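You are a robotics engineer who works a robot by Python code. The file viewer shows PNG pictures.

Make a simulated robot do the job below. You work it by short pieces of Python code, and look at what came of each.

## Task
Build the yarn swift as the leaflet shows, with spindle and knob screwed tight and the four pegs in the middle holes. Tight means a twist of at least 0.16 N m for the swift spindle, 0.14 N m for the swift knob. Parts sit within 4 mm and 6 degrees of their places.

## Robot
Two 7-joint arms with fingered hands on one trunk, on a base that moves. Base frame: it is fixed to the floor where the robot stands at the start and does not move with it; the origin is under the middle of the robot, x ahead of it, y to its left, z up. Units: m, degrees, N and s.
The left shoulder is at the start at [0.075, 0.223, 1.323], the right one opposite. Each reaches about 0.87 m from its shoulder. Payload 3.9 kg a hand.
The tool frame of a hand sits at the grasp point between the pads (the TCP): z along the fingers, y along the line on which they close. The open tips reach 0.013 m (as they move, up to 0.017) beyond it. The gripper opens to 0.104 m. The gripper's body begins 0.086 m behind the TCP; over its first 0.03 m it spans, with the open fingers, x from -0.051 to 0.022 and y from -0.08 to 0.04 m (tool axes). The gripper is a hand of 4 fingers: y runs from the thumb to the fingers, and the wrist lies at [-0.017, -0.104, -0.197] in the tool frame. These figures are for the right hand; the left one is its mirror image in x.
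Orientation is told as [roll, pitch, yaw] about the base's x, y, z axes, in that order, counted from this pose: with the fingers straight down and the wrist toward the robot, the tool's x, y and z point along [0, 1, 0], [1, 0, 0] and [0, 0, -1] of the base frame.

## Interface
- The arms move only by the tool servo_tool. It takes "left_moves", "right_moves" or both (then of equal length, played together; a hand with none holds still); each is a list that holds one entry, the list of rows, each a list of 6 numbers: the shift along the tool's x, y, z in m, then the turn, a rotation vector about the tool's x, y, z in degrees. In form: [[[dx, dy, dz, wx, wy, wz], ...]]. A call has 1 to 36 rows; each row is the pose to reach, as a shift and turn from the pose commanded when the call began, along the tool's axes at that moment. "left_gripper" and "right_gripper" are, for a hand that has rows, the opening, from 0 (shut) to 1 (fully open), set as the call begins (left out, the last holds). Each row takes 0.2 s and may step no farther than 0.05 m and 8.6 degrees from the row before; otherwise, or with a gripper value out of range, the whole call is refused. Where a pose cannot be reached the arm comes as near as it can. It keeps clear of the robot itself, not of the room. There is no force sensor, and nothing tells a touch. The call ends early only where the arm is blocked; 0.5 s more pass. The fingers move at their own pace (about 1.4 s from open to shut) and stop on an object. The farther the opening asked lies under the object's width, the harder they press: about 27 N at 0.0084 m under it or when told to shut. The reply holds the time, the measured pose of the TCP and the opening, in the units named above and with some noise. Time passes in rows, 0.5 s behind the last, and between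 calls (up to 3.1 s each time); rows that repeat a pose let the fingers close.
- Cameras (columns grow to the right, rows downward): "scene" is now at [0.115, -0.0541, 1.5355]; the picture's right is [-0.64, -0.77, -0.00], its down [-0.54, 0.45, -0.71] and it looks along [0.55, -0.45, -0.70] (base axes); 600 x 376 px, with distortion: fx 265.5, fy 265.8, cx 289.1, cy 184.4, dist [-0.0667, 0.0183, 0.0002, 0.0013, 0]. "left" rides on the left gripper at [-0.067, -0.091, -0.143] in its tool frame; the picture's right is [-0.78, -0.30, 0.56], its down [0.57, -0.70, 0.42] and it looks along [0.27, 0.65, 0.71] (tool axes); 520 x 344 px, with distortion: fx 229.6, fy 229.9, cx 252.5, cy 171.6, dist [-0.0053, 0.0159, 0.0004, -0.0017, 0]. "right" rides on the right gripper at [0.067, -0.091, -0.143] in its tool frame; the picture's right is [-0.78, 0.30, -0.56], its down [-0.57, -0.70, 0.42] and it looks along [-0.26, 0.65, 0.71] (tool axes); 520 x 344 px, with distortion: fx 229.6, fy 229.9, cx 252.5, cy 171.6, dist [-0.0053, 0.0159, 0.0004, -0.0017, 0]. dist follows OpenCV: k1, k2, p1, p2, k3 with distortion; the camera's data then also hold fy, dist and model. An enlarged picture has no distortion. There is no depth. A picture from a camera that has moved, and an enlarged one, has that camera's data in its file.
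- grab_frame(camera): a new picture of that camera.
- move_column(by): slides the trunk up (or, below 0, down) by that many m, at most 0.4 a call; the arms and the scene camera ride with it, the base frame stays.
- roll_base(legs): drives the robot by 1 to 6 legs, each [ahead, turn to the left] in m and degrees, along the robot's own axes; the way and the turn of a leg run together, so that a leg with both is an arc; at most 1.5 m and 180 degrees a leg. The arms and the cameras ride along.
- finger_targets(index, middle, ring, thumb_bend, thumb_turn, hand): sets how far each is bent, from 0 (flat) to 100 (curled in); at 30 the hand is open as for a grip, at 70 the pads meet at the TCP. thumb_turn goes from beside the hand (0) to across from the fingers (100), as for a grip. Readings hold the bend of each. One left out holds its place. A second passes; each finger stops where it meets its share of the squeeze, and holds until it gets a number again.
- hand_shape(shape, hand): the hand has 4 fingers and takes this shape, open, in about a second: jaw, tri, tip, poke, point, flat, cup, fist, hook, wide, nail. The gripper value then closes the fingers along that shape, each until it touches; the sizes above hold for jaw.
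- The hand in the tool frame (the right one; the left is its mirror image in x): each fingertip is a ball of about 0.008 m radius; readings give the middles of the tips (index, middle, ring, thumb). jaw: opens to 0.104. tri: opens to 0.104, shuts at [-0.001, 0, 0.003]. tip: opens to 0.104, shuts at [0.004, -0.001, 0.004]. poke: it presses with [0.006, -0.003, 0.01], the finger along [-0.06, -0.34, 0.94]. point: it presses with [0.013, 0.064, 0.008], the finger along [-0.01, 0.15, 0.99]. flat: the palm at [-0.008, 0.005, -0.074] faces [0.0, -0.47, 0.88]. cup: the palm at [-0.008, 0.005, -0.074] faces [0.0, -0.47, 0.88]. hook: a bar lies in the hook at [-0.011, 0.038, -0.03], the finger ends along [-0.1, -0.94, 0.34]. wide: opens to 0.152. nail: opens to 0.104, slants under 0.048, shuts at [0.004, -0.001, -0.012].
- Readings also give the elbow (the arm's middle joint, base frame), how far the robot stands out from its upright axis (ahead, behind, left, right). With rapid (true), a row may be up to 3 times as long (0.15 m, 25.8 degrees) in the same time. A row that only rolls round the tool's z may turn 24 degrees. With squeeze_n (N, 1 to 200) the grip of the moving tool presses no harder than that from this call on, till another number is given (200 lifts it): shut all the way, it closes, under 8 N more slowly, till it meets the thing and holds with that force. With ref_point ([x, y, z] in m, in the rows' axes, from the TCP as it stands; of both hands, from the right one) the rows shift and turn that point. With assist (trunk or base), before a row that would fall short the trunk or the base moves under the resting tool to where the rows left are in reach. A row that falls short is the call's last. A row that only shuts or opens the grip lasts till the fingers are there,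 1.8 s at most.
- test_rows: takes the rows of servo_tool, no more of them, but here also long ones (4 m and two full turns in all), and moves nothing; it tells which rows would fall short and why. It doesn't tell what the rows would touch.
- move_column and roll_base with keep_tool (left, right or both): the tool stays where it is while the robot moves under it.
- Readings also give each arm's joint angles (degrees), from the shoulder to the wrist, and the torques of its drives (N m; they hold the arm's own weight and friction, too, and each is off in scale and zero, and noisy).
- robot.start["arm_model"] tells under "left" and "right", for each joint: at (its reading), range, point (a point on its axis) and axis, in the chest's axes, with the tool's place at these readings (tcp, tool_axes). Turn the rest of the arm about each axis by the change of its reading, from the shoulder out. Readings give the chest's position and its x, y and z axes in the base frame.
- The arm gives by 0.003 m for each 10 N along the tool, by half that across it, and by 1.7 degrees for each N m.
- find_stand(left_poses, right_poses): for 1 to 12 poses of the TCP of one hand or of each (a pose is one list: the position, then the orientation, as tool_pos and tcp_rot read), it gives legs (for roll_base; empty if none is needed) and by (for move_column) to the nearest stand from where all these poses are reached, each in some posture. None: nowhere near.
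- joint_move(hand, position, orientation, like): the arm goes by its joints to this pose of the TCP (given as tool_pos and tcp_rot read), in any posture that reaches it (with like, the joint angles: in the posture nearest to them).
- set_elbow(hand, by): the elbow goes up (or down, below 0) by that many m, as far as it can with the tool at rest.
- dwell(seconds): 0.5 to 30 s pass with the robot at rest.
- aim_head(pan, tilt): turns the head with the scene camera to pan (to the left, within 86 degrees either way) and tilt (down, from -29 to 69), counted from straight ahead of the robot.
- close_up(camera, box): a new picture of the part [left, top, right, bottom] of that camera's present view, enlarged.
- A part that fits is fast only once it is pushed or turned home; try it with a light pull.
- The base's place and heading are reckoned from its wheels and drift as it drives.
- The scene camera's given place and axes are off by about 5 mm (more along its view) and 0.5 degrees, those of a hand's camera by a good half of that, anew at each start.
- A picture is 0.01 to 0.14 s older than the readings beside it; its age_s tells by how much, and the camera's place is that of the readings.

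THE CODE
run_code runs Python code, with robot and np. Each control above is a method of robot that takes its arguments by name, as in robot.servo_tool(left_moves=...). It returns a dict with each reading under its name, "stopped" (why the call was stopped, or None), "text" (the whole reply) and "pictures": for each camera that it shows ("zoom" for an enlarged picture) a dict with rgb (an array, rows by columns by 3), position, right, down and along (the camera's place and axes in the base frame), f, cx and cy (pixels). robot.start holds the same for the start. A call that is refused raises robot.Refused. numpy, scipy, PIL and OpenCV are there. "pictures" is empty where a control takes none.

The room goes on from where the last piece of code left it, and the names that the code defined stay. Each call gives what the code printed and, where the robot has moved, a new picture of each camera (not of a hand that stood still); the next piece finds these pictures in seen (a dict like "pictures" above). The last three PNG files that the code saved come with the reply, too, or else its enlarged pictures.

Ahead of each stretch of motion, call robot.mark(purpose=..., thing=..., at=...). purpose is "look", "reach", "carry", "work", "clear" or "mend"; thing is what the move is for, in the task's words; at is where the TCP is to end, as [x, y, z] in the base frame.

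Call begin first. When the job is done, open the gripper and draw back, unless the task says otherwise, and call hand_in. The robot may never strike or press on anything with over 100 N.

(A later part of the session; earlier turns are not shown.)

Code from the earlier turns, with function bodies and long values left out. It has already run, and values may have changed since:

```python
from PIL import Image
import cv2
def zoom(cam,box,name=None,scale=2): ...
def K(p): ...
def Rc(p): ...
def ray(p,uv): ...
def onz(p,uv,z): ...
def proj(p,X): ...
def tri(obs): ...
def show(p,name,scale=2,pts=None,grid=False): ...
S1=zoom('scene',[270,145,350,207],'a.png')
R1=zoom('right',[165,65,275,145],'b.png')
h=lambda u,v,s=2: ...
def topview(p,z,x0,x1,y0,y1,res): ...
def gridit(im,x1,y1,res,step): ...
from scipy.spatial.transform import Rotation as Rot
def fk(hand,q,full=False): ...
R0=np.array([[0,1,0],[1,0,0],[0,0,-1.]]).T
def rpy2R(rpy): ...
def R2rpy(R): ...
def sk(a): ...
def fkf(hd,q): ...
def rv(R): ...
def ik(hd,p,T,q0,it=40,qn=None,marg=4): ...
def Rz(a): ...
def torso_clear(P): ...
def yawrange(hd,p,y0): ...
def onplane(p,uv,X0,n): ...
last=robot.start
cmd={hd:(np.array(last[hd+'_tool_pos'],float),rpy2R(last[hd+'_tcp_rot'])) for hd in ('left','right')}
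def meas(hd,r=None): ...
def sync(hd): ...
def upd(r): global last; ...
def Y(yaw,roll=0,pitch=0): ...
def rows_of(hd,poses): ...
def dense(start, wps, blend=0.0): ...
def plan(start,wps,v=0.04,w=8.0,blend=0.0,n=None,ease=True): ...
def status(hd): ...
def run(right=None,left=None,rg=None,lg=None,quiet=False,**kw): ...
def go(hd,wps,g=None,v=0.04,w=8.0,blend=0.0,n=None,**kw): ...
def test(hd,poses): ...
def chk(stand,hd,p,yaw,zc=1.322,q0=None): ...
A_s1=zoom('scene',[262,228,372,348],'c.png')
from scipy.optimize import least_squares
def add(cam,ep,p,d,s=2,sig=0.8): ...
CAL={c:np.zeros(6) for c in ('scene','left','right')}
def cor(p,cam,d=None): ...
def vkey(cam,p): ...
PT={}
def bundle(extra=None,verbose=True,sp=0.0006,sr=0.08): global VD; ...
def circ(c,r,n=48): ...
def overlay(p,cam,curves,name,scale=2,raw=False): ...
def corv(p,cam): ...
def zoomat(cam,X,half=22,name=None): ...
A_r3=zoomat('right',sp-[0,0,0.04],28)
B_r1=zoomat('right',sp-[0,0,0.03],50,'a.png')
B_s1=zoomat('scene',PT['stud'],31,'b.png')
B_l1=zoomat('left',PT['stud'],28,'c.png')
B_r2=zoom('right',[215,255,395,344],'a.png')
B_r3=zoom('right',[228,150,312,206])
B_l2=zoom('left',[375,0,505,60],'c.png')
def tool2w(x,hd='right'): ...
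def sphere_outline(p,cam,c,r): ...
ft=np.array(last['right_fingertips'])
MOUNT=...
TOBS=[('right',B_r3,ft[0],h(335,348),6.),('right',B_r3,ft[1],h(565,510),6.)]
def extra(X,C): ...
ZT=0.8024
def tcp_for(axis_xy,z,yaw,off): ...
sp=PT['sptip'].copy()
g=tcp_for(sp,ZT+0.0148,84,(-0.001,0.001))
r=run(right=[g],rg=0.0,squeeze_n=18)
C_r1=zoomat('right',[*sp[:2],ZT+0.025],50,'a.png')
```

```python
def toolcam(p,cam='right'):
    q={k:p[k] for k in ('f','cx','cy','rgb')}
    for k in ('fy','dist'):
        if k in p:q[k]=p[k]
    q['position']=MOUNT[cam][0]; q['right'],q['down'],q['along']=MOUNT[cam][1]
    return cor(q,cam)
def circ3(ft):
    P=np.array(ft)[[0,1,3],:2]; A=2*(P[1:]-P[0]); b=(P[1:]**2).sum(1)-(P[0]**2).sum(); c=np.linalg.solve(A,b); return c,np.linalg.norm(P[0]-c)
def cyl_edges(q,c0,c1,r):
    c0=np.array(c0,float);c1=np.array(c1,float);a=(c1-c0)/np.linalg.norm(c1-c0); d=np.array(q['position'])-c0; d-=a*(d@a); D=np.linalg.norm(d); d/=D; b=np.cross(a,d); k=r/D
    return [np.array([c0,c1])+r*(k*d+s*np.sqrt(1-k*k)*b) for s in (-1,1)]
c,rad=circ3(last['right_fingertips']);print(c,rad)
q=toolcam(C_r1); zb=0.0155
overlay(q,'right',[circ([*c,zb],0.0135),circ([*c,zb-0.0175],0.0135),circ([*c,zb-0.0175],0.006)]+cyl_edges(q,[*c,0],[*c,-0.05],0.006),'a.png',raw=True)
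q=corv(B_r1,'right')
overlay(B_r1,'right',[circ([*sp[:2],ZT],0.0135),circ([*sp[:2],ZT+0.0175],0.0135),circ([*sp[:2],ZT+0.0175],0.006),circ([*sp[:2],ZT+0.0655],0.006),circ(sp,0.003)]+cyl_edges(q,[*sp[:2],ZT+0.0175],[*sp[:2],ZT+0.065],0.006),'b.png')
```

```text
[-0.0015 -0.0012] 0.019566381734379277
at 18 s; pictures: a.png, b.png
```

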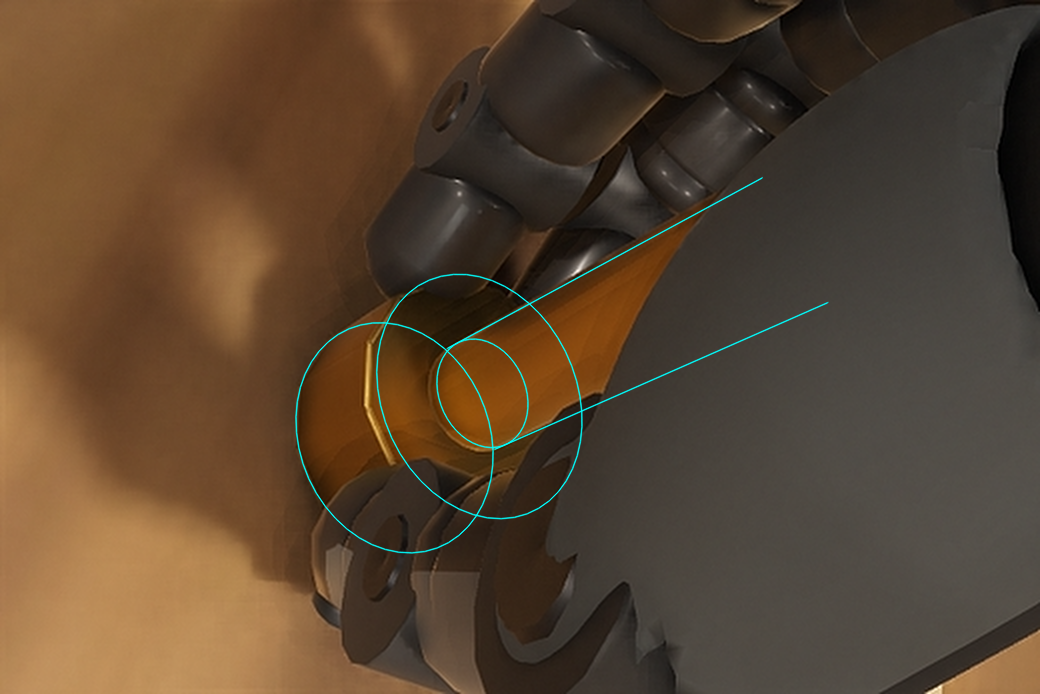

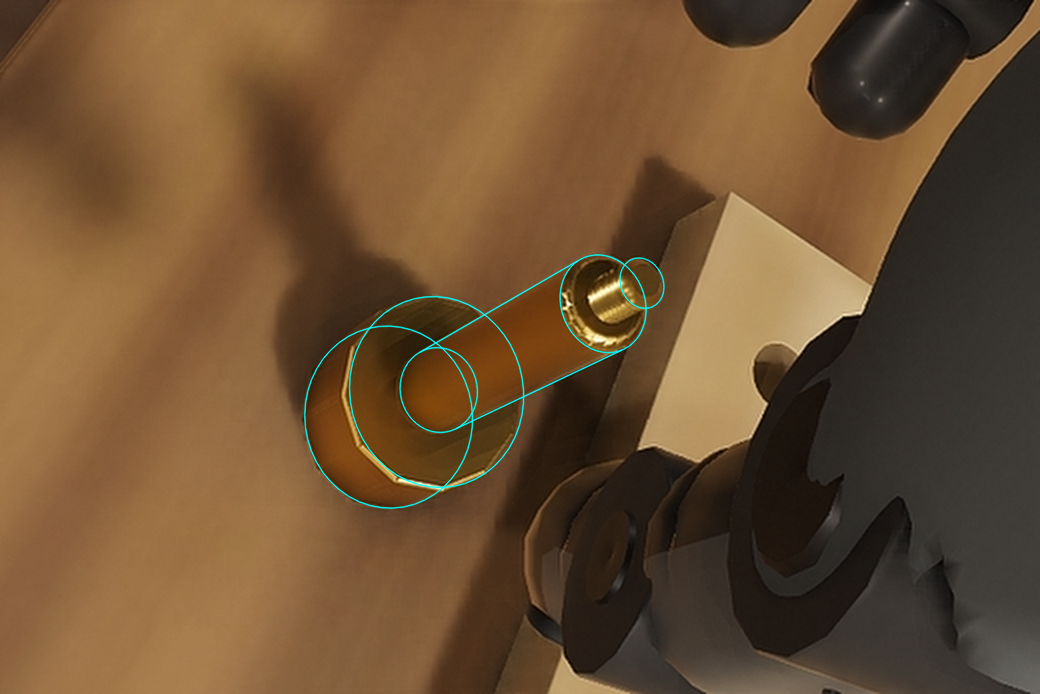

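```python
OFF=np.array([-0.0014,-0.0012]); stud=PT['stud'].copy()
p0=cmd['right'][0]
def sweep(xy,z0,z1,y0,y1,off,step=20):
    n=max(1,int(np.ceil(abs(y1-y0)/step))); return [tcp_for(xy,z0+(z1-z0)*k/n,y0+(y1-y0)*k/n,off) for k in range(1,n+1)]
for ymax in (150,130):
    base=plan(cmd['right'],[(p0+[0,0,0.06],Y(84)),tcp_for(stud,0.89,ymax,OFF),tcp_for(stud,0.85,ymax,OFF)],v=0.15,w=25,ease=False)
    print(len(base)); test('right',base+sweep(stud,0.85,0.845,ymax,ymax-240,OFF,15))
q=np.array(last['right_joint angles']); st=(0.2893,-0.4183,14.5)
for y in range(160,-100,-20):
    o=chk(st,'right',(*stud[:2],0.85),y); print(y,o)
```

```text
4
every row is in reach
right fingertips at the last pose, as now bent (base frame): [[0.877, -0.372, 0.842], [0.858, -0.373, 0.843], [0.839, -0.35, 0.905], [0.868, -0.337, 0.843]]
4
right hand would fall short: row 20 (row 20: the arm is stretched; short by 0.002 m and 101.0 degrees; the last pose is in reach with the trunk moved by -0.15 m; with assist the robot looks for a place from which the rows are in reach)
right fingertips at the last pose, as now bent (base frame): [[0.871, -0.374, 0.842], [0.852, -0.369, 0.843], [0.842, -0.34, 0.905], [0.874, -0.338, 0.843]]
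160 None
140 (array([  51.,   14.,  -38.,   41.,   78.,  -88., -104.]), np.float64(0.277), array([ 0.6621, -0.5629,  1.1642]))
120 (array([ 40.,  19., -34.,  60.,  75., -80., -83.]), np.float64(0.281), array([ 0.639 , -0.6132,  1.1297]))
100 (array([ 31.,  22., -31.,  73.,  66., -70., -61.]), np.float64(0.28), array([ 0.6085, -0.6434,  1.1033]))
80 (array([ 24.,  22., -31.,  83.,  53., -62., -39.]), np.float64(0.276), array([ 0.5766, -0.6597,  1.0828]))
60 (array([ 19.,  23., -34.,  89.,  36., -55., -11.]), np.float64(0.275), array([ 0.5541, -0.671 ,  1.072 ]))
40 (array([ 15.,  20., -37.,  90.,  15., -54.,  16.]), np.float64(0.27), array([ 0.5344, -0.6647,  1.0612]))
20 (array([ 15.,  16., -39.,  89.,  -2., -60.,  42.]), np.float64(0.265), array([ 0.5244, -0.6485,  1.0544]))
0 (array([ 16.,  12., -41.,  84., -13., -69.,  64.]), np.float64(0.26), array([ 0.525 , -0.6249,  1.0527]))
-20 (array([ 20.,   7., -42.,  78., -18., -80.,  83.]), np.float64(0.255), array([ 0.5337, -0.5948,  1.0567]))
-40 (array([ 25.,   2., -41.,  68., -19., -91., 100.]), np.float64(0.25), array([ 0.5466, -0.5595,  1.0675]))
-60 (array([  32.,   -3.,  -39.,   57.,  -14., -100.,  117.]), np.float64(0.247), array([ 0.5656, -0.5253,  1.0873]))
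-80 (array([  40.,  -13.,  -23.,   40.,  -21., -102.,  130.]), np.float64(0.236), array([ 0.5718, -0.4718,  1.1184]))
at 18 s; pictures: scene
```

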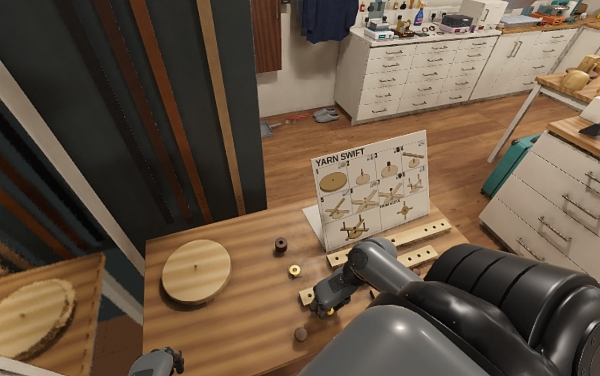

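```python
robot.mark(purpose='carry',thing='swift spindle',at=[float(stud[0]),float(stud[1]),0.88])
r=go('right',[(p0+[0,0,0.075],Y(84)),tcp_for(stud+[-0.03,-0.03,0],0.905,124,OFF),tcp_for(stud,0.882,130,OFF)],blend=0.03,v=0.04)
print(r['right_fingertips'],r['chest position'])
D_r1=zoomat('right',stud+[0,0,0.025],40,'a.png')
D_s1=zoomat('scene',stud+[0,0,0.03],31,'b.png')
D_l1=zoomat('left',stud+[0,0,0.035],29,'c.png')
```

```text
right t 20.8 pos [ 0.8646 -0.3562  0.883 ] rot [-0.1, -0.1, 129.8] err mm [ 0.  -0.8  1. ] deg [ 0.14 -0.01 -0.2 ] w 0.0165 q [41.8, 16.5, -27.8, 60.8, 70.5, -90.6, -88.6] elbow [0.6442, -0.5995, 1.1324]
[[0.0083, 0.0157, 0.0041], [-0.011, 0.0172, 0.0041], [-0.0302, -0.0046, -0.0642], [0.0006, -0.019, 0.0027]] [0.2906, -0.4175, 1.3232]
at 21 s; pictures: scene, right, a.png, b.png, c.png
```

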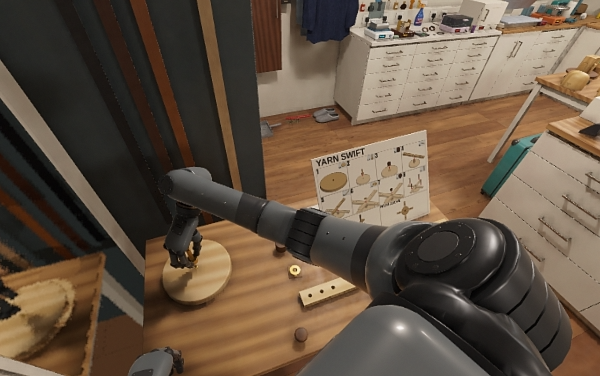

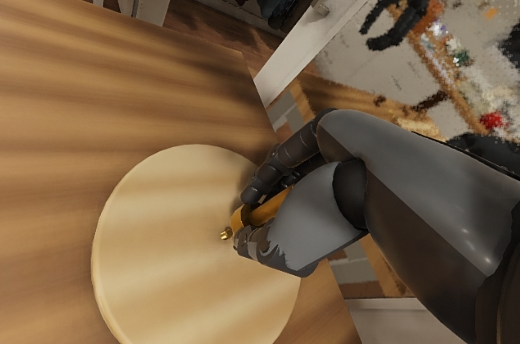

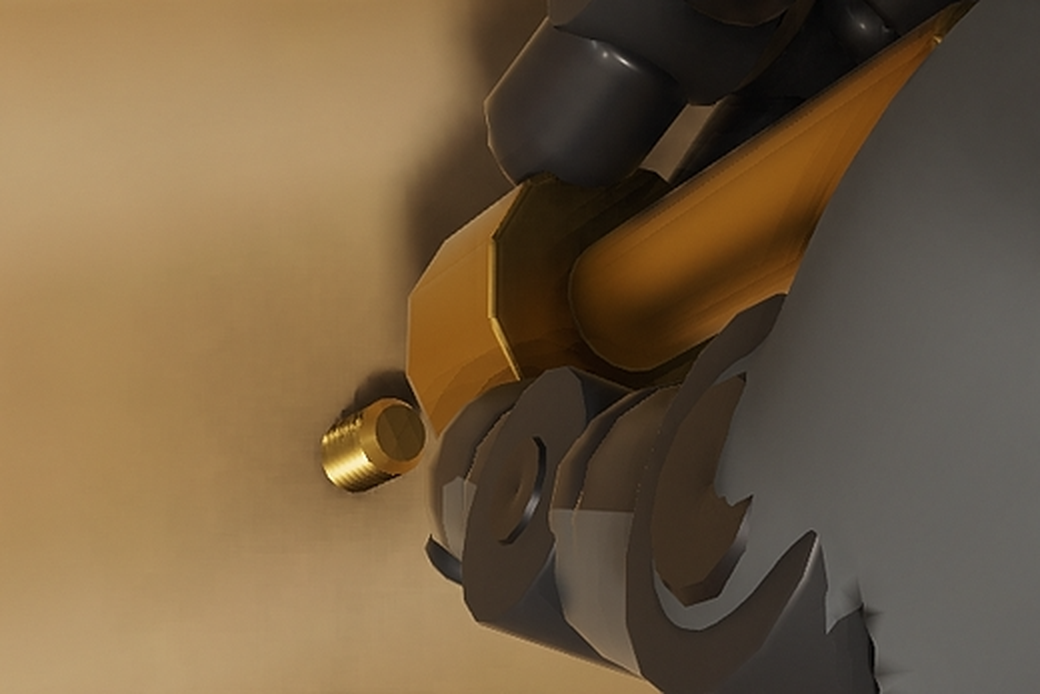

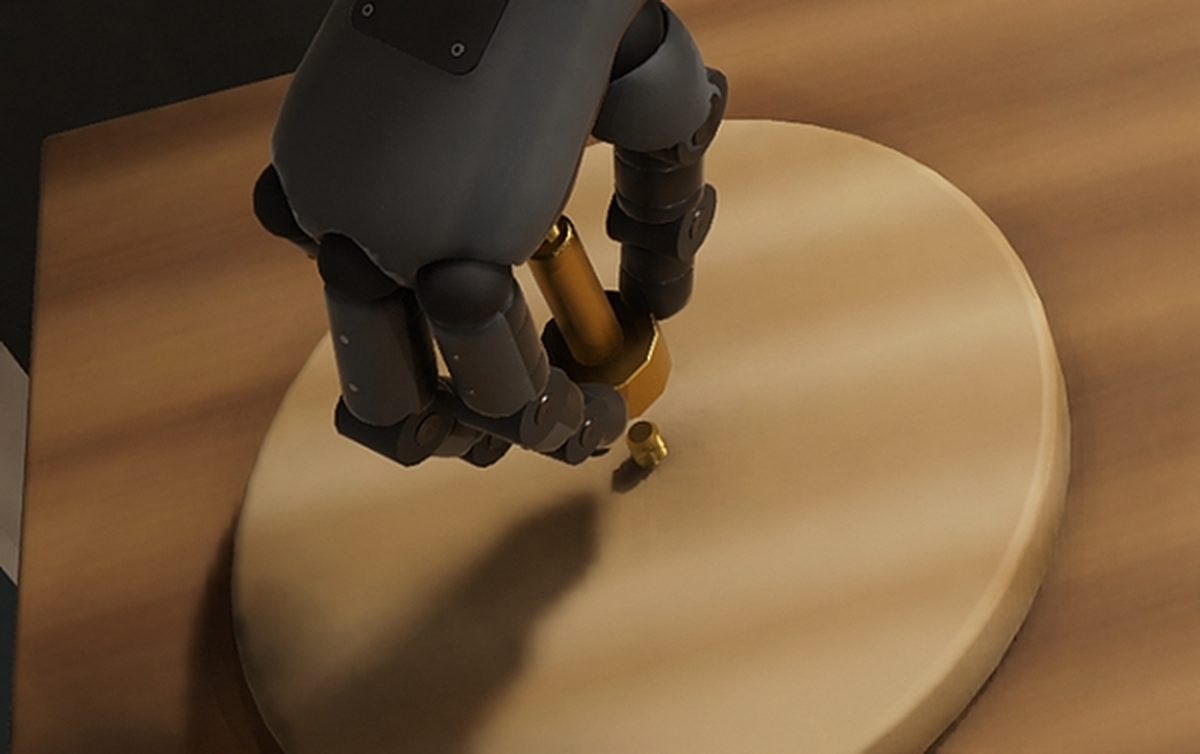

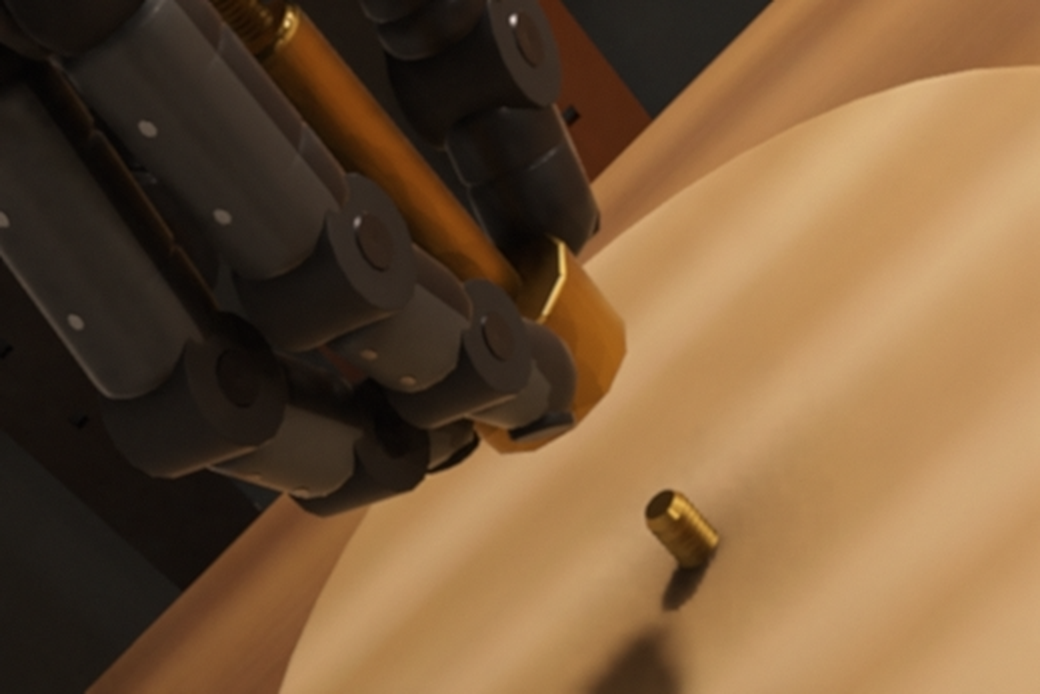

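```python
add('right',1,D_r1,{'stud':(399,432)},sig=0.8); add('scene',1,D_s1,{'stud':(641,432)}); add('left',1,D_l1,{'stud':(659,504)})
bundle(extra,verbose=['stud','spacer','washer','Lc','Lnlb'],sp=0.0008)
def snap(p,uv,n,w=3.0,s=2):
    # refine a clicked edge point (2x coords) along direction n
    u=np.array(h(*uv,s));n=np.array(n,float);n/=np.linalg.norm(n);t=np.array([-n[1],n[0]]);ks=np.arange(-w-1,w+1.01,0.25)
    im=p['rgb'].astype(np.float32); P=(u+ks[:,None,None]*n+np.arange(-2,3)[None,:,None]*t).astype(np.float32)
    v=cv2.remap(im,P[...,0],P[...,1],cv2.INTER_LINEAR).mean(1); g=np.linalg.norm(v[8:]-v[:-8],axis=1); kk=ks[4:-4]
    m=g>0.8*g.max(); i=np.argmax(g); m&=np.abs(kk-kk[i])<1.5
    return u+n*np.average(kk[m],weights=g[m])
def fit_axis(items,c0,free_tilt=True,zprior=None,tilt_sd=0.1,ret=False):
    rays=[(ray(q,uv),kind,r,hz,q['f']) for q,uv,kind,r,hz in items]
    def f(x):
        c=x[:3];a=np.array([x[3],x[4],1.]);a/=np.linalg.norm(a);out=[]
        for (o,d),kind,r,hz,ff in rays:
            if kind=='e':
                n=np.cross(a,d);n/=np.linalg.norm(n);out.append((abs((o-c)@n)-r)/np.linalg.norm(o-c)*ff)
            elif kind=='c':
                cc=c+a*hz;X=o+d*((cc-o)@a)/(d@a);rr=X-cc;u=rr/np.linalg.norm(rr);t=np.cross(a,u);n=np.cross(t,d);n/=np.linalg.norm(n)
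                out.append((np.linalg.norm(rr)-r)*abs(u@n)/np.linalg.norm(o-c)*ff)
            else:
                cc=c+a*hz;e=(cc-o)-d*((cc-o)@d);out+=list(e/np.linalg.norm(o-c)*ff)
        out+=[x[3]/(tilt_sd if free_tilt else 1e-5),x[4]/(tilt_sd if free_tilt else 1e-5)]
        if zprior: out.append((x[2]-zprior[0])/zprior[1])
        return np.array(out)
    s=least_squares(f,np.r_[c0,0,0],loss='soft_l1',x_scale=[1e-3]*3+[0.02]*2); sd=np.sqrt(np.diag(np.linalg.pinv(s.jac.T@s.jac)))
    print('axis pt',s.x[:3],'+-',np.round(sd[:3]*1000,2),'tilt deg',np.round(np.degrees(s.x[3:]),2),'+-',np.round(np.degrees(sd[3:]),2),'res',np.round(f(s.x),1))
    a=np.array([s.x[3],s.x[4],1.]); return s.x[:3],a/np.linalg.norm(a)
qr,qs,ql=corv(D_r1,'right'),corv(D_s1,'scene'),corv(D_l1,'left')
it=[(qr,snap(D_r1,uv,(0.54,0.84)),'e',0.006,0) for uv in [(690,178),(760,133),(840,82),(900,43)]]
it+=[(qr,snap(D_r1,(680,352),(0.4,0.9)),'e',0.006,0)]
it+=[(ql,snap(D_l1,uv,(0.77,-0.64)),'e',0.006,0) for uv in [(320,35),(370,95),(420,155),(470,215),(500,251),(280,93),(330,155)]]
it+=[(qs,snap(D_s1,uv,(0.92,-0.4),2),'e',0.006,0) for uv in [(585,250),(600,285),(615,320),(540,285),(555,317)]]
it+=[(qr,h(*uv),'c',0.0137,0) for uv in [(441,243),(410,297),(406,371)]]+[(qr,h(*uv),'c',0.0134,0.016) for uv in [(497,237),(493,318)]]
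it+=[(ql,h(*uv),'c',0.0137,0) for uv in [(625,322),(626,354),(503,453),(535,449)]]+[(ql,h(*uv),'c',0.0134,0.016) for uv in [(562,274),(543,318)]]
it+=[(qs,h(*uv),'c',0.0137,0) for uv in [(667,385),(636,417)]]+[(qs,h(*uv),'c',0.0134,0.016) for uv in [(657,323),(652,358),(620,388)]]
c,a=fit_axis(it,[0.866,-0.355,0.866])
print('stud',PT['stud'],'diff mm',(c-PT['stud'])*1000)
p,R=meas('right'); print('in tool',R.T@(c-p),R.T@a, 'cmd',cmd['right'][1].T@(c-cmd['right'][0]),circ3(last['right_fingertips']))
it2=[(qr,h(*uv),'c',0.004,0) for uv in [(322,447),(335,482),(352,491)]]+[(ql,h(*uv),'c',0.004,0) for uv in [(719,540),(708,558),(688,567)]]+[(qs,h(*uv),'c',0.004,0) for uv in [(666,452),(650,468)]]
print([np.linalg.norm((onz(q,uv,0.8285)-PT['stud'])[:2]) for q,uv,*_ in it2])
```

```text
scene [-0.1 -0.2 -7.2] [0.17 0.08 0.08] sd [2.4 2.  2.1] [0.13 0.16 0.13]
left [-1.9  1.5 -0.9] [-0.38  0.06  0.  ] sd [1.7 1.8 1.7] [0.21 0.2  0.15]
right [-1.5  0.8  6.4] [-0.27 -0.37  0.12] sd [0.7 0.8 1.7] [0.13 0.13 0.12]
odo [-0.0129  0.0029  0.004 ] Z [0.8194 0.9255] [0.0016 0.0018] rms px 0.3254106995737449
  worst scene 0 Lnotch_fl [-1.6  0.1]
  worst scene 0 Lflb [ 0.1 -1.3]
  worst right 0 sptip [1.1 0.3]
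  worst right 1 sptip [ 1.  -0.2]
  worst scene 0 hfl [-0.2 -0.8]
stud [ 0.8681 -0.3549  0.8387] [0.9 1.3 1.6]
spacer [ 0.8402 -0.6153  0.8316] [1.1 1.2 1.7]
washer [ 0.7461 -0.6168  0.8153] [1.1 1.1 1.7]
Lc [ 0.6366 -0.8181  0.8105] [1.2 1.1 1.7]
Lnlb [ 0.6405 -0.5929  0.8019] [0.9 1.  1.6]
axis pt [ 0.8674 -0.3553  0.8665] +- [0.19 0.19 0.21] tilt deg [-3.08 -1.01] +- [0.27 0.34] res [-0.1 -0.1 -0.   0.2 -0.  -0.7 -0.7 -0.6 -0.9 -0.7 -8.4 -7.6 -0.5 -0.5 -0.6  0.2 -0.6  0.7 -0.2  0.5  0.2  1.9 -0.1 -0.5  0.1 -0.6 -0.7  0.4 -1.
 -1.5  0.1  0.2 -0.2 -0.5 -0.2]
stud [ 0.8681 -0.3549  0.8387] diff mm [-0.7083 -0.4356 27.8109]
in tool [-0.0026 -0.0011  0.0165] [ 0.0508  0.0227 -0.9985] cmd [-0.0022 -0.0018  0.0155] (array([-0.0026, -0.0001]), np.float64(0.019196544618473567))
[np.float64(0.0037111436429088152), np.float64(0.0037774312335416287), np.float64(0.003916783931538189), np.float64(0.004747146616640871), np.float64(0.004874747822915595), np.float64(0.004115103008774421), np.float64(0.003652928707777383), np.float64(0.004289537333449787)]
at 21 s; pictures: none, as the robot has not moved
```

```python
c,a=fit_axis([x for k,x in enumerate(it) if k not in (10,11)],[0.866,-0.355,0.866])
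def align(a,b=np.array([0,0,1.])):
    v=np.cross(a,b);s=np.linalg.norm(v); return Rot.from_rotvec(v/s*np.arctan2(s,a@b)).as_matrix() if s>1e-9 else np.eye(3)
def hold(c,a,hd='right'):
    Rf=align(a); return (Rf@(cmd[hd][0]-c),Rf@cmd[hd][1])
def put(H,c,th=0):
    Q=Rz(th); return (np.array(c,float)+Q@H[0],Q@H[1])
H=hold(c,a); stud=PT['stud'].copy()
def force(hd='right',ref=None,r=None):
    r=r or last; q=np.array(r[hd+'_joint angles']); x,R,P,A=fkf(hd,q); J=np.vstack([np.cross(A,x-P).T,A.T])
    return np.array(r[hd+'_joint torques']),J
robot.mark(purpose='carry',thing='swift spindle',at=[float(x) for x in put(H,stud-[0,0,0.002])[0]])
ps=plan(cmd['right'],[put(H,stud+[0,0,0.008])],n=4)+[put(H,stud+[0,0,z]) for z in (0.005,0.002,0.0,-0.002)]
print(last['right_joint torques'])
r=run(right=ps); print(r['right_joint torques'],r['right_fingertips'])
E_r1=zoomat('right',stud+[0,0,0.012],40,'a.png')
E_s1=zoomat('scene',stud+[0,0,0.02],31,'b.png')
E_l1=zoomat('left',stud+[0,0,0.02],29,'c.png')
```

```text
axis pt [ 0.8674 -0.3554  0.8665] +- [0.19 0.18 0.21] tilt deg [-3.14 -0.73] +- [0.27 0.3 ] res [-0.1 -0.1 -0.   0.2 -0.1  0.  -0.2 -0.2 -0.6 -0.5 -0.1 -0.2 -0.5 -0.1 -0.9  0.7 -0.3  0.4  0.3  2.1 -0.2 -0.6  0.1 -0.7 -0.6  0.4 -1.1 -1.5  0.2
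  0.3 -0.2 -0.5 -0.1]
[17.27, 2.73, 4.62, 6.71, 0.11, 0.08, 0.19]
right t 22.7 pos [ 0.8662 -0.3571  0.8516] rot [2.8, -1.5, 129.8] err mm [ 0.1 -2.4 -0.7] deg [ 0.08 -0.03 -0.17] w 0.0165 q [47.7, 12.4, -28.9, 44.3, 72.1, -88.5, -95.2] elbow [0.6529, -0.5683, 1.1482]
[19.4, 2.33, 3.25, 6.28, 0.08, -0.01, 0.15] [[0.0083, 0.0157, 0.0041], [-0.011, 0.0172, 0.0041], [-0.0302, -0.0046, -0.0642], [-0.0001, -0.0178, 0.0032]]
at 23 s; pictures: scene, right, a.png, b.png, c.png
```

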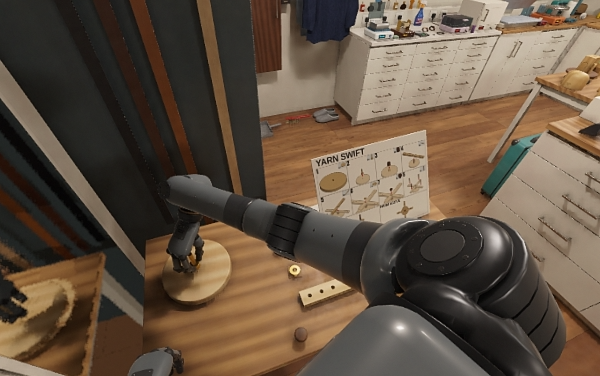

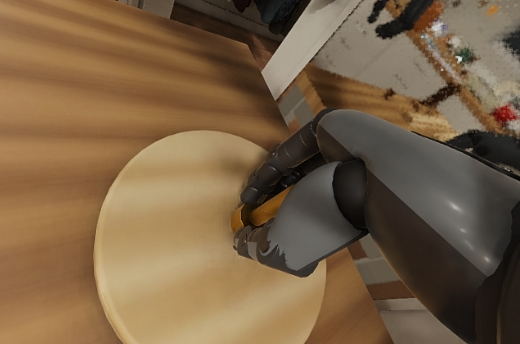

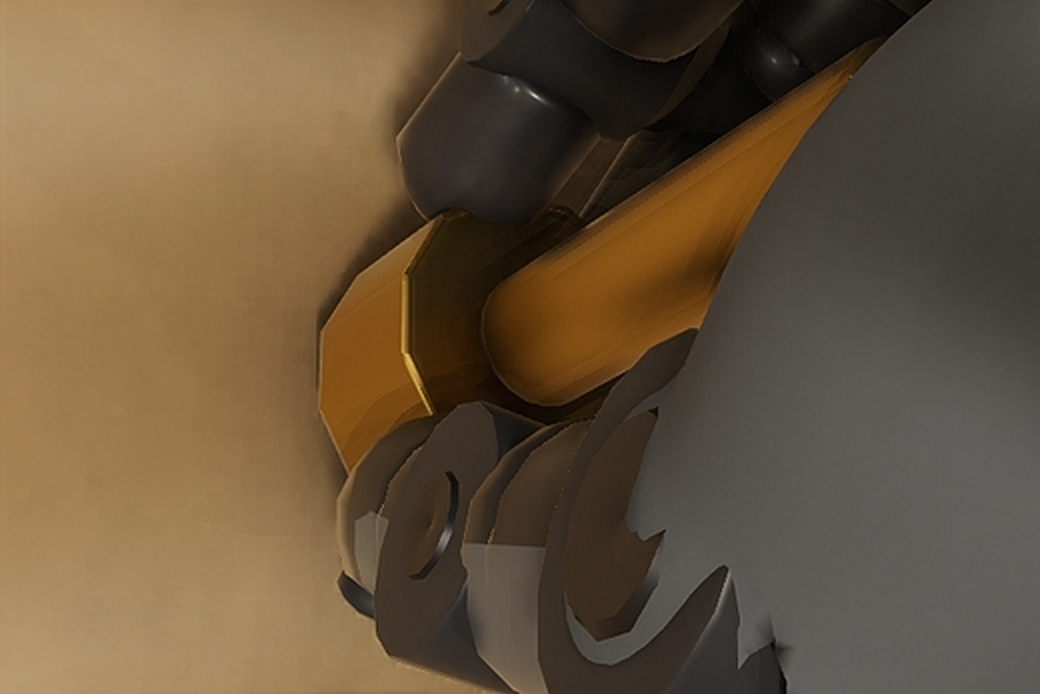

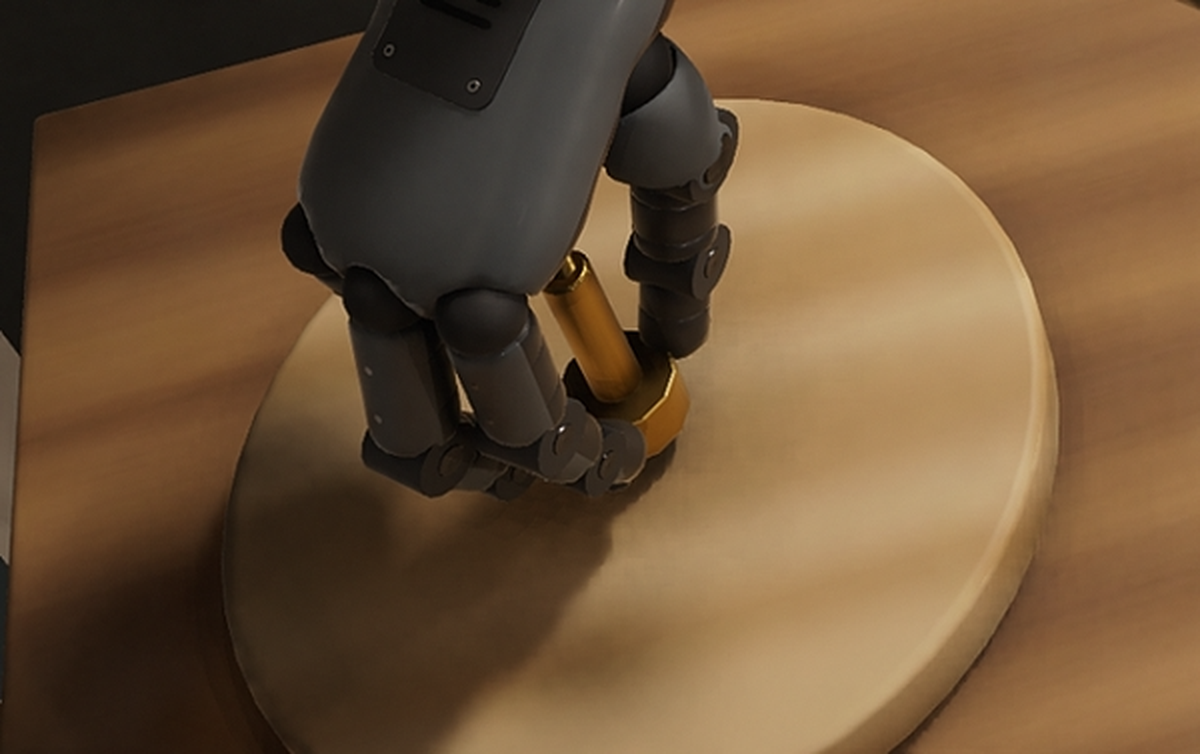

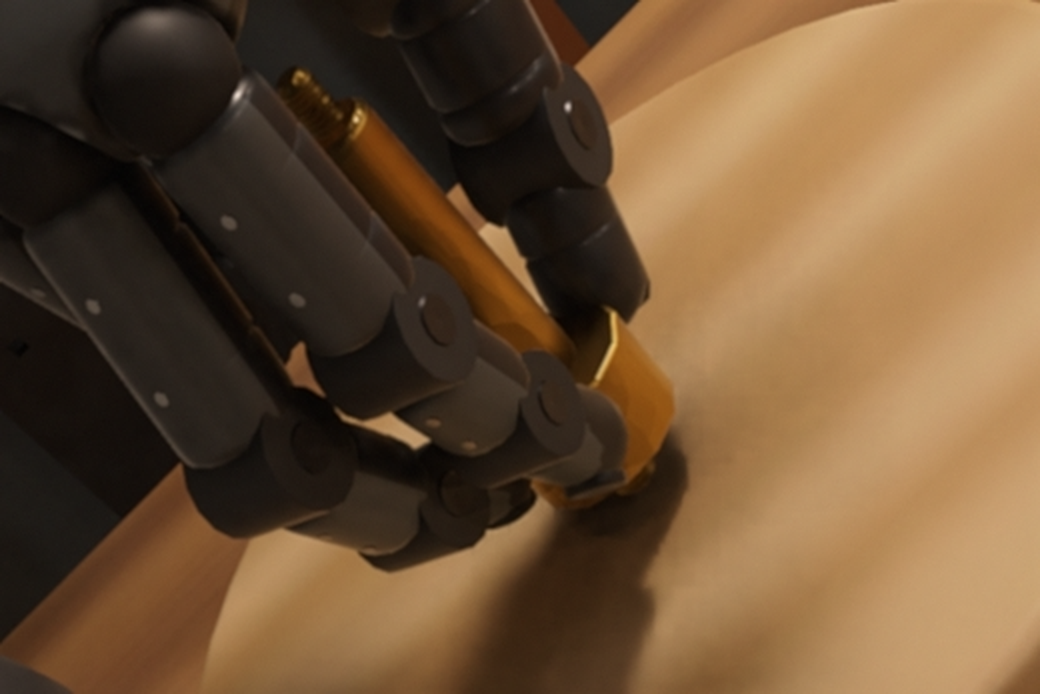

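```python
def repose(p,q):
    d=dict(p); 
    for k in ('position','right','down','along'): d[k]=q[k]
    return d
def spindle_curves(q,c,a=np.array([0,0,1.])):
    Rm=align(np.array([0,0,1.]),a); cc=lambda z,r:(circ([0,0,z],r)@Rm.T+c)
    return [cc(0,0.0137),cc(0.016,0.0134),cc(0.016,0.006),cc(0.0645,0.006),cc(0.0745,0.002)]+cyl_edges(q,c+a*0.016,c+a*0.0645,0.006)
print(E_l1['position'],D_l1['position'],E_s1['position'],D_s1['position'],E_r1['position'],cmd['right'][0]+cmd['right'][1]@MOUNT['right'][0])
q=repose(E_l1,ql); overlay(q,'left',spindle_curves(q,stud-[0,0,0.002])+[circ(stud-[0,0,0.0105],0.004)],'a.png',raw=True)
q=repose(E_s1,qs); overlay(q,'scene',spindle_curves(q,stud-[0,0,0.002])+[circ(stud-[0,0,0.0105],0.1)],'b.png',raw=True)
def shift(p1,p2,box):
    # image shift of a patch between two zooms of the same camera (pixels of p2), using their own intrinsics
    M=K(p2)@np.linalg.inv(K(p1)); w=cv2.warpAffine(p1['rgb'],M[:2],p2['rgb'].shape[1::-1],flags=cv2.INTER_CUBIC)
    return w
w=shift(D_r1,E_r1,None); Image.fromarray(cv2.resize(np.dstack([w[...,0],E_r1['rgb'][...,0],E_r1['rgb'][...,0]]),None,fx=2,fy=2)).save('c.png')
```

```text
[ 0.4753 -0.3225  1.0723] [ 0.4755 -0.3221  1.0722] [ 0.4146 -0.4419  1.5347] [ 0.415  -0.4411  1.5346] [ 0.8813 -0.4661  0.9967] [ 0.8811 -0.4656  0.9962]
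at 23 s; pictures: a.png, b.png, c.png
```

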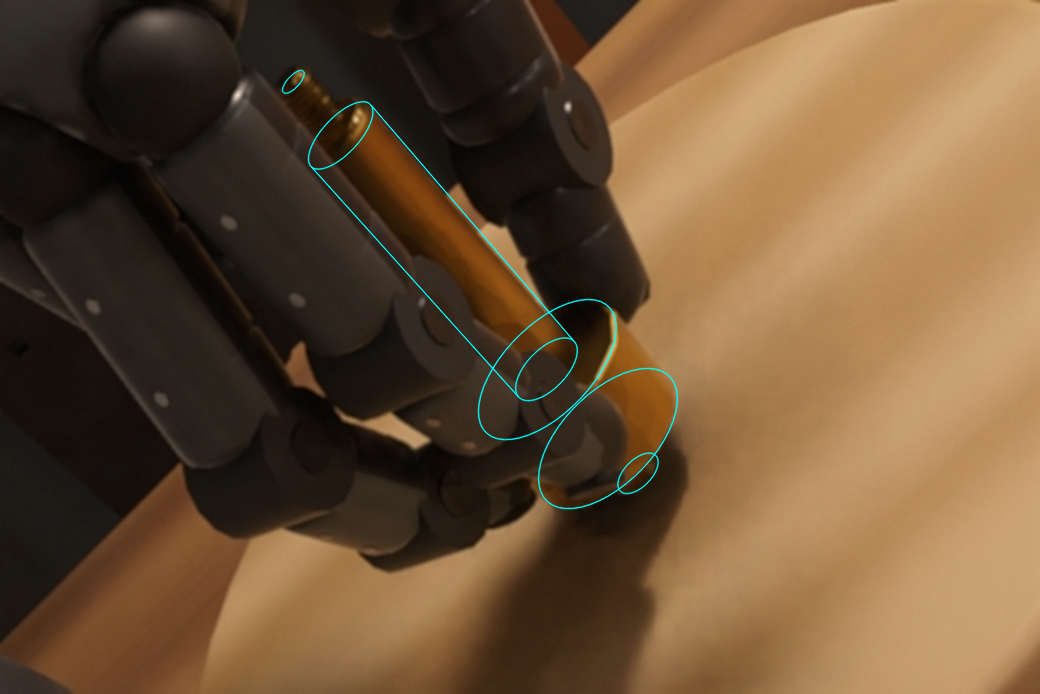

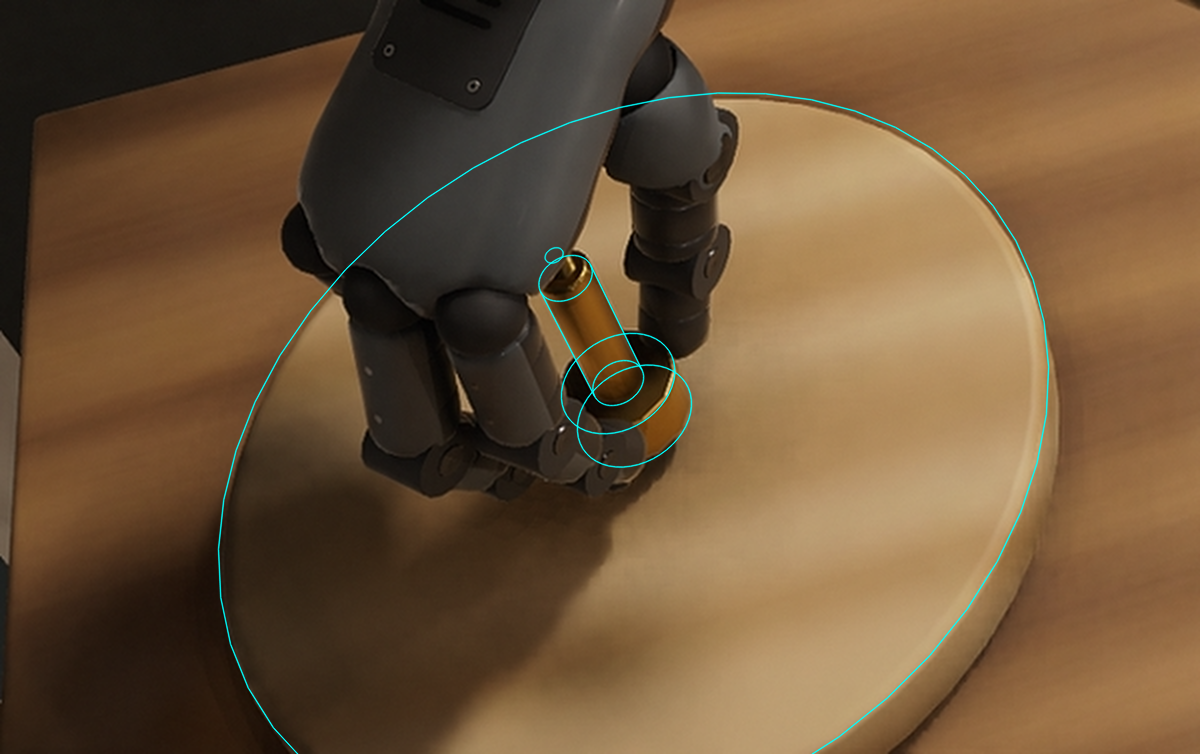

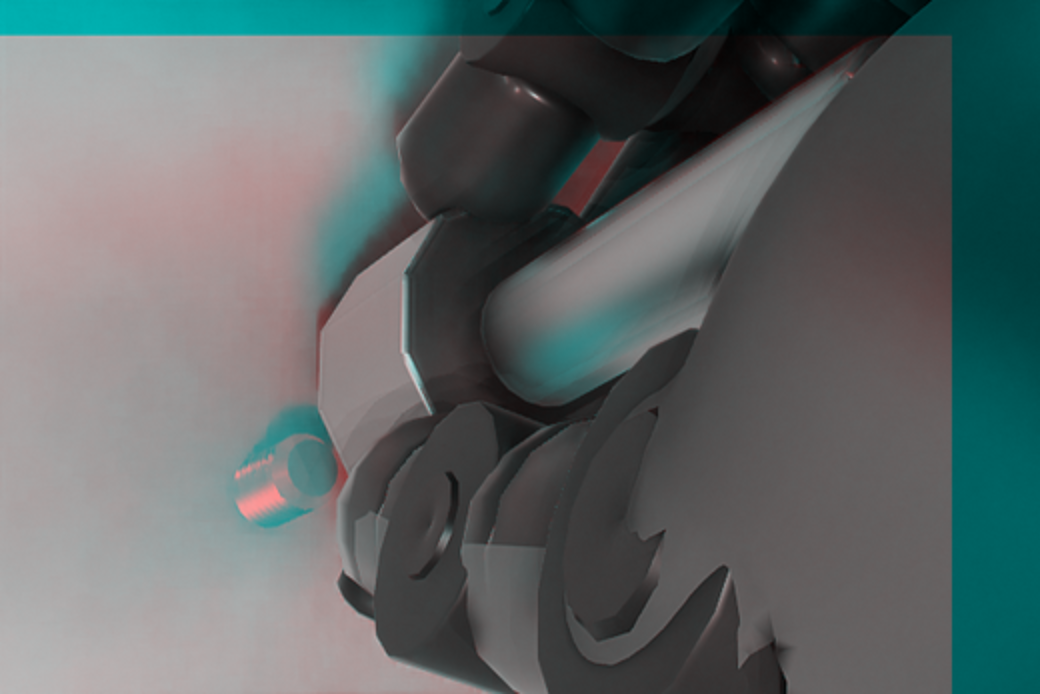

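```python
robot.mark(purpose='work',thing='swift spindle',at=[float(x) for x in put(H,stud-[0,0,0.004],-90)[0]])
ps=[put(H,stud-[0,0,0.002+0.002*min(1,k/4)],-90*k/11) for k in range(1,12)]
r=run(right=ps); print(r['right_joint torques'],r['right_fingertips'],r['chest position'])
def look3(X,hr=40,hs=31,hl=29):
    return zoomat('right',X,hr),zoomat('scene',X,hs),zoomat('left',X,hl)
def diffim(p1,p2,name):
    w=shift(p1,p2,None); Image.fromarray(cv2.resize(np.dstack([w[...,0],p2['rgb'][...,0],p2['rgb'][...,0]]),None,fx=2,fy=2)).save(name)
F_r1,F_s1,F_l1=look3(stud+[0,0,0.015])
q=repose(F_l1,ql); overlay(q,'left',spindle_curves(q,stud-[0,0,0.004]),'a.png',raw=True)
diffim(E_s1,F_s1,'b.png'); diffim(E_r1,F_r1,'c.png')
```

```text
right t 25.3 pos [ 0.8686 -0.3537  0.8501] rot [2.8, -1.8, 39.9] err mm [ 0.3 -0.8 -0.2] deg [ 0.17 -0.31 -0.07] w 0.0164 q [11.8, 12.3, -28.0, 89.5, 15.0, -54.6, 6.5] elbow [0.5109, -0.6381, 1.0481]
[12.33, -1.24, 3.38, 8.4, -1.16, 1.17, 0.07] [[0.0081, 0.015, 0.004], [-0.011, 0.0172, 0.0041], [-0.0302, -0.0046, -0.0642], [-0.0001, -0.0178, 0.0032]] [0.2895, -0.4181, 1.3213]
at 25 s; pictures: scene, right, a.png, b.png, c.png
```

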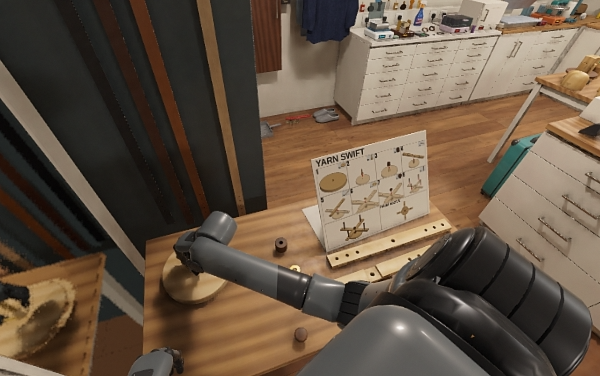

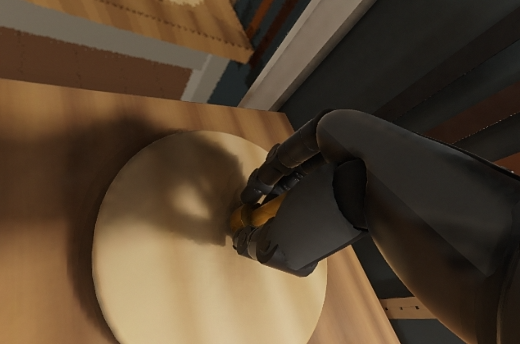

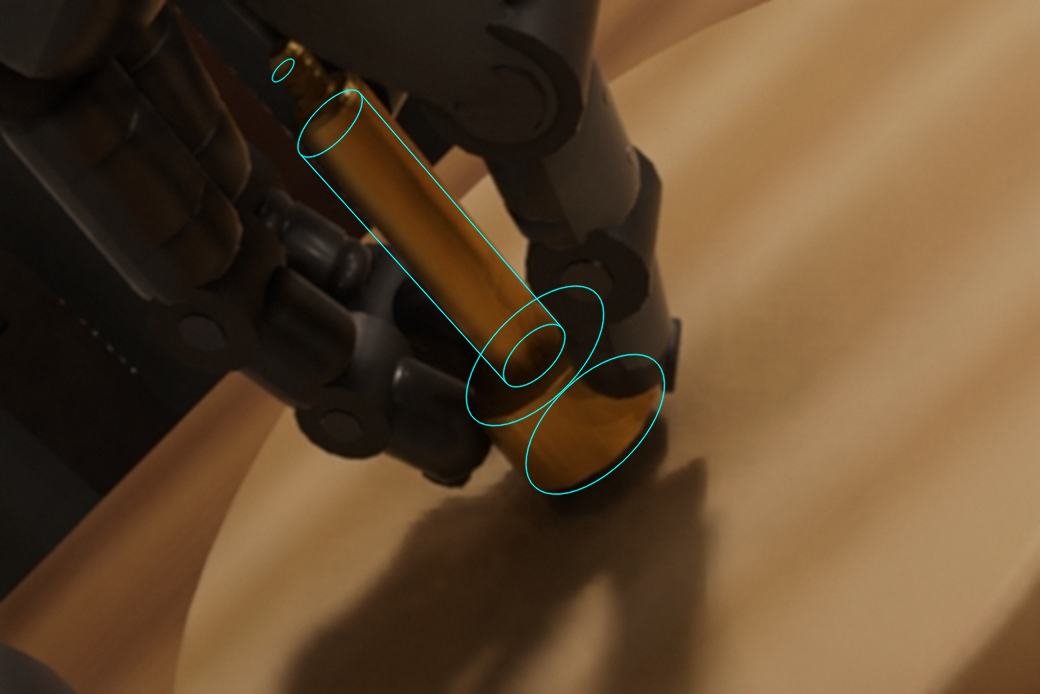

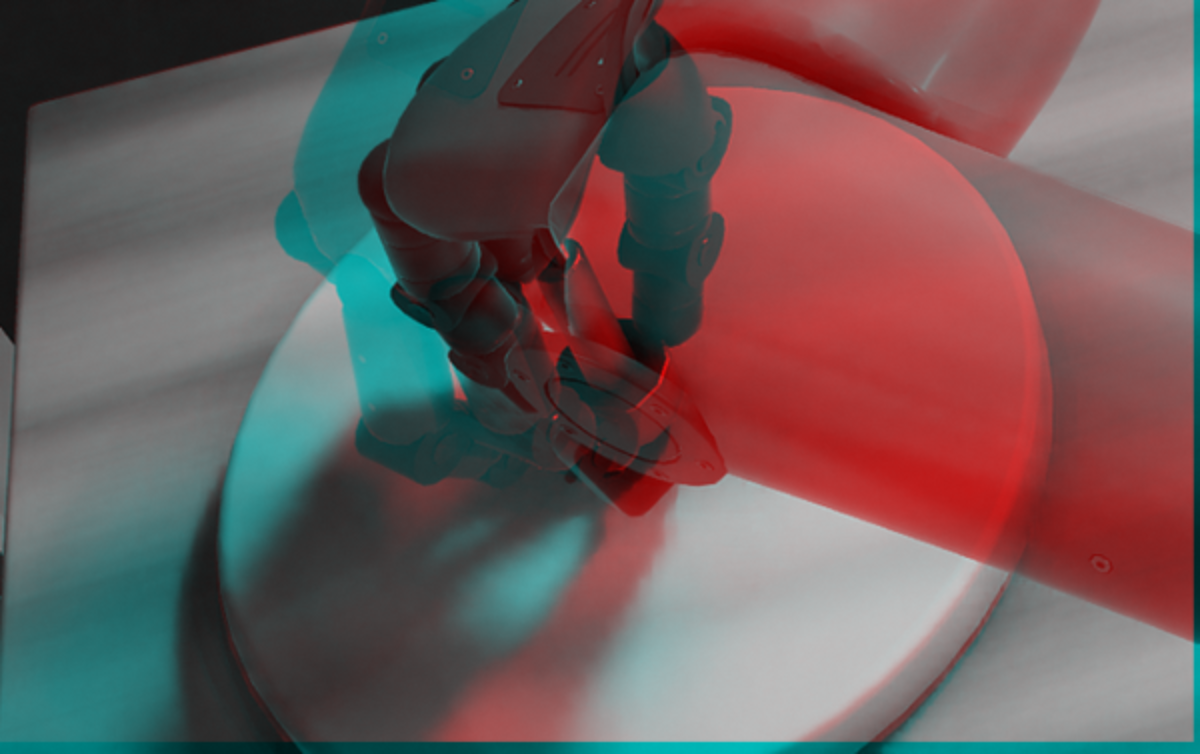

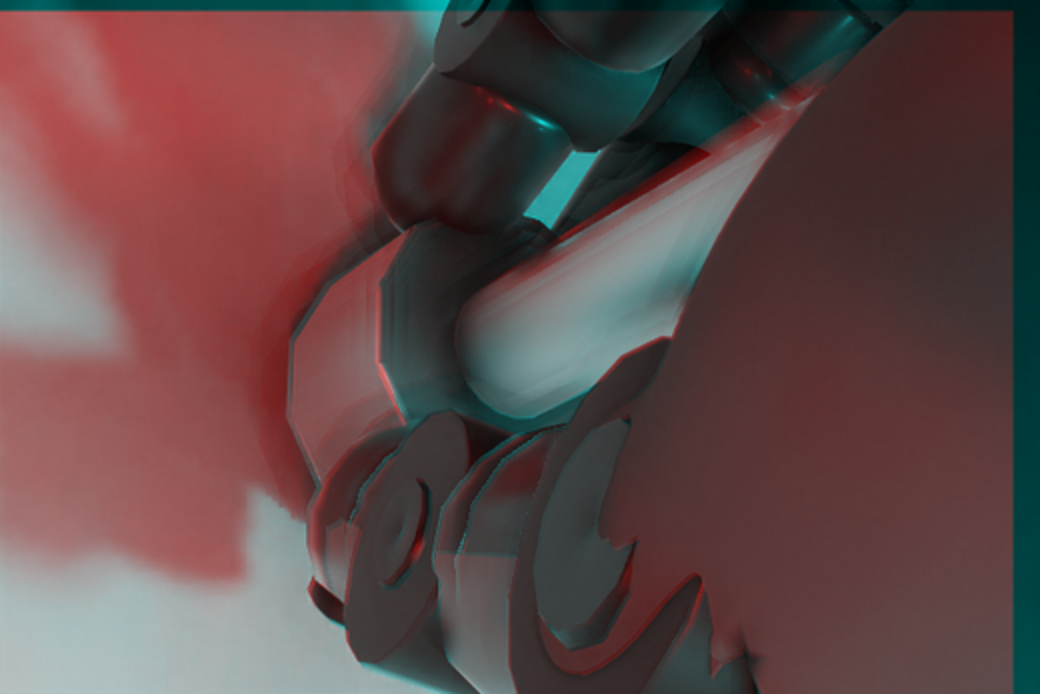

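```python
ps=[put(H,stud-[0,0,0.004+0.0004*k/11],-90-90*k/11) for k in range(1,12)]
r=run(right=ps); print(r['right_joint torques'],r['right_fingertips'],r['chest position'])
G_r1,G_s1,G_l1=look3(stud+[0,0,0.015])
q=repose(G_l1,ql); overlay(q,'left',spindle_curves(q,stud-[0,0,0.004])+[circ(stud-[0,0,0.0105],0.0985)],'a.png',raw=True)
diffim(E_s1,G_s1,'b.png'); diffim(F_r1,G_r1,'c.png')
```

```text
right t 28.0 pos [ 0.8705 -0.3561  0.8488] rot [3.3, -1.7, -50.4] err mm [ 0.5 -1.  -1.1] deg [ 0.08 -0.49 -0.35] w 0.0162 q [29.6, 4.3, -47.5, 65.9, -11.7, -95.5, 115.0] elbow [0.5667, -0.5633, 1.0798]
[14.16, -3.1, 2.23, 6.4, -1.4, -0.9, 0.07] [[0.0081, 0.015, 0.004], [-0.011, 0.0172, 0.0041], [-0.0302, -0.0046, -0.0642], [-0.0001, -0.0178, 0.0032]] [0.2914, -0.4178, 1.3222]
at 28 s; pictures: scene, right, a.png, b.png, c.png
```

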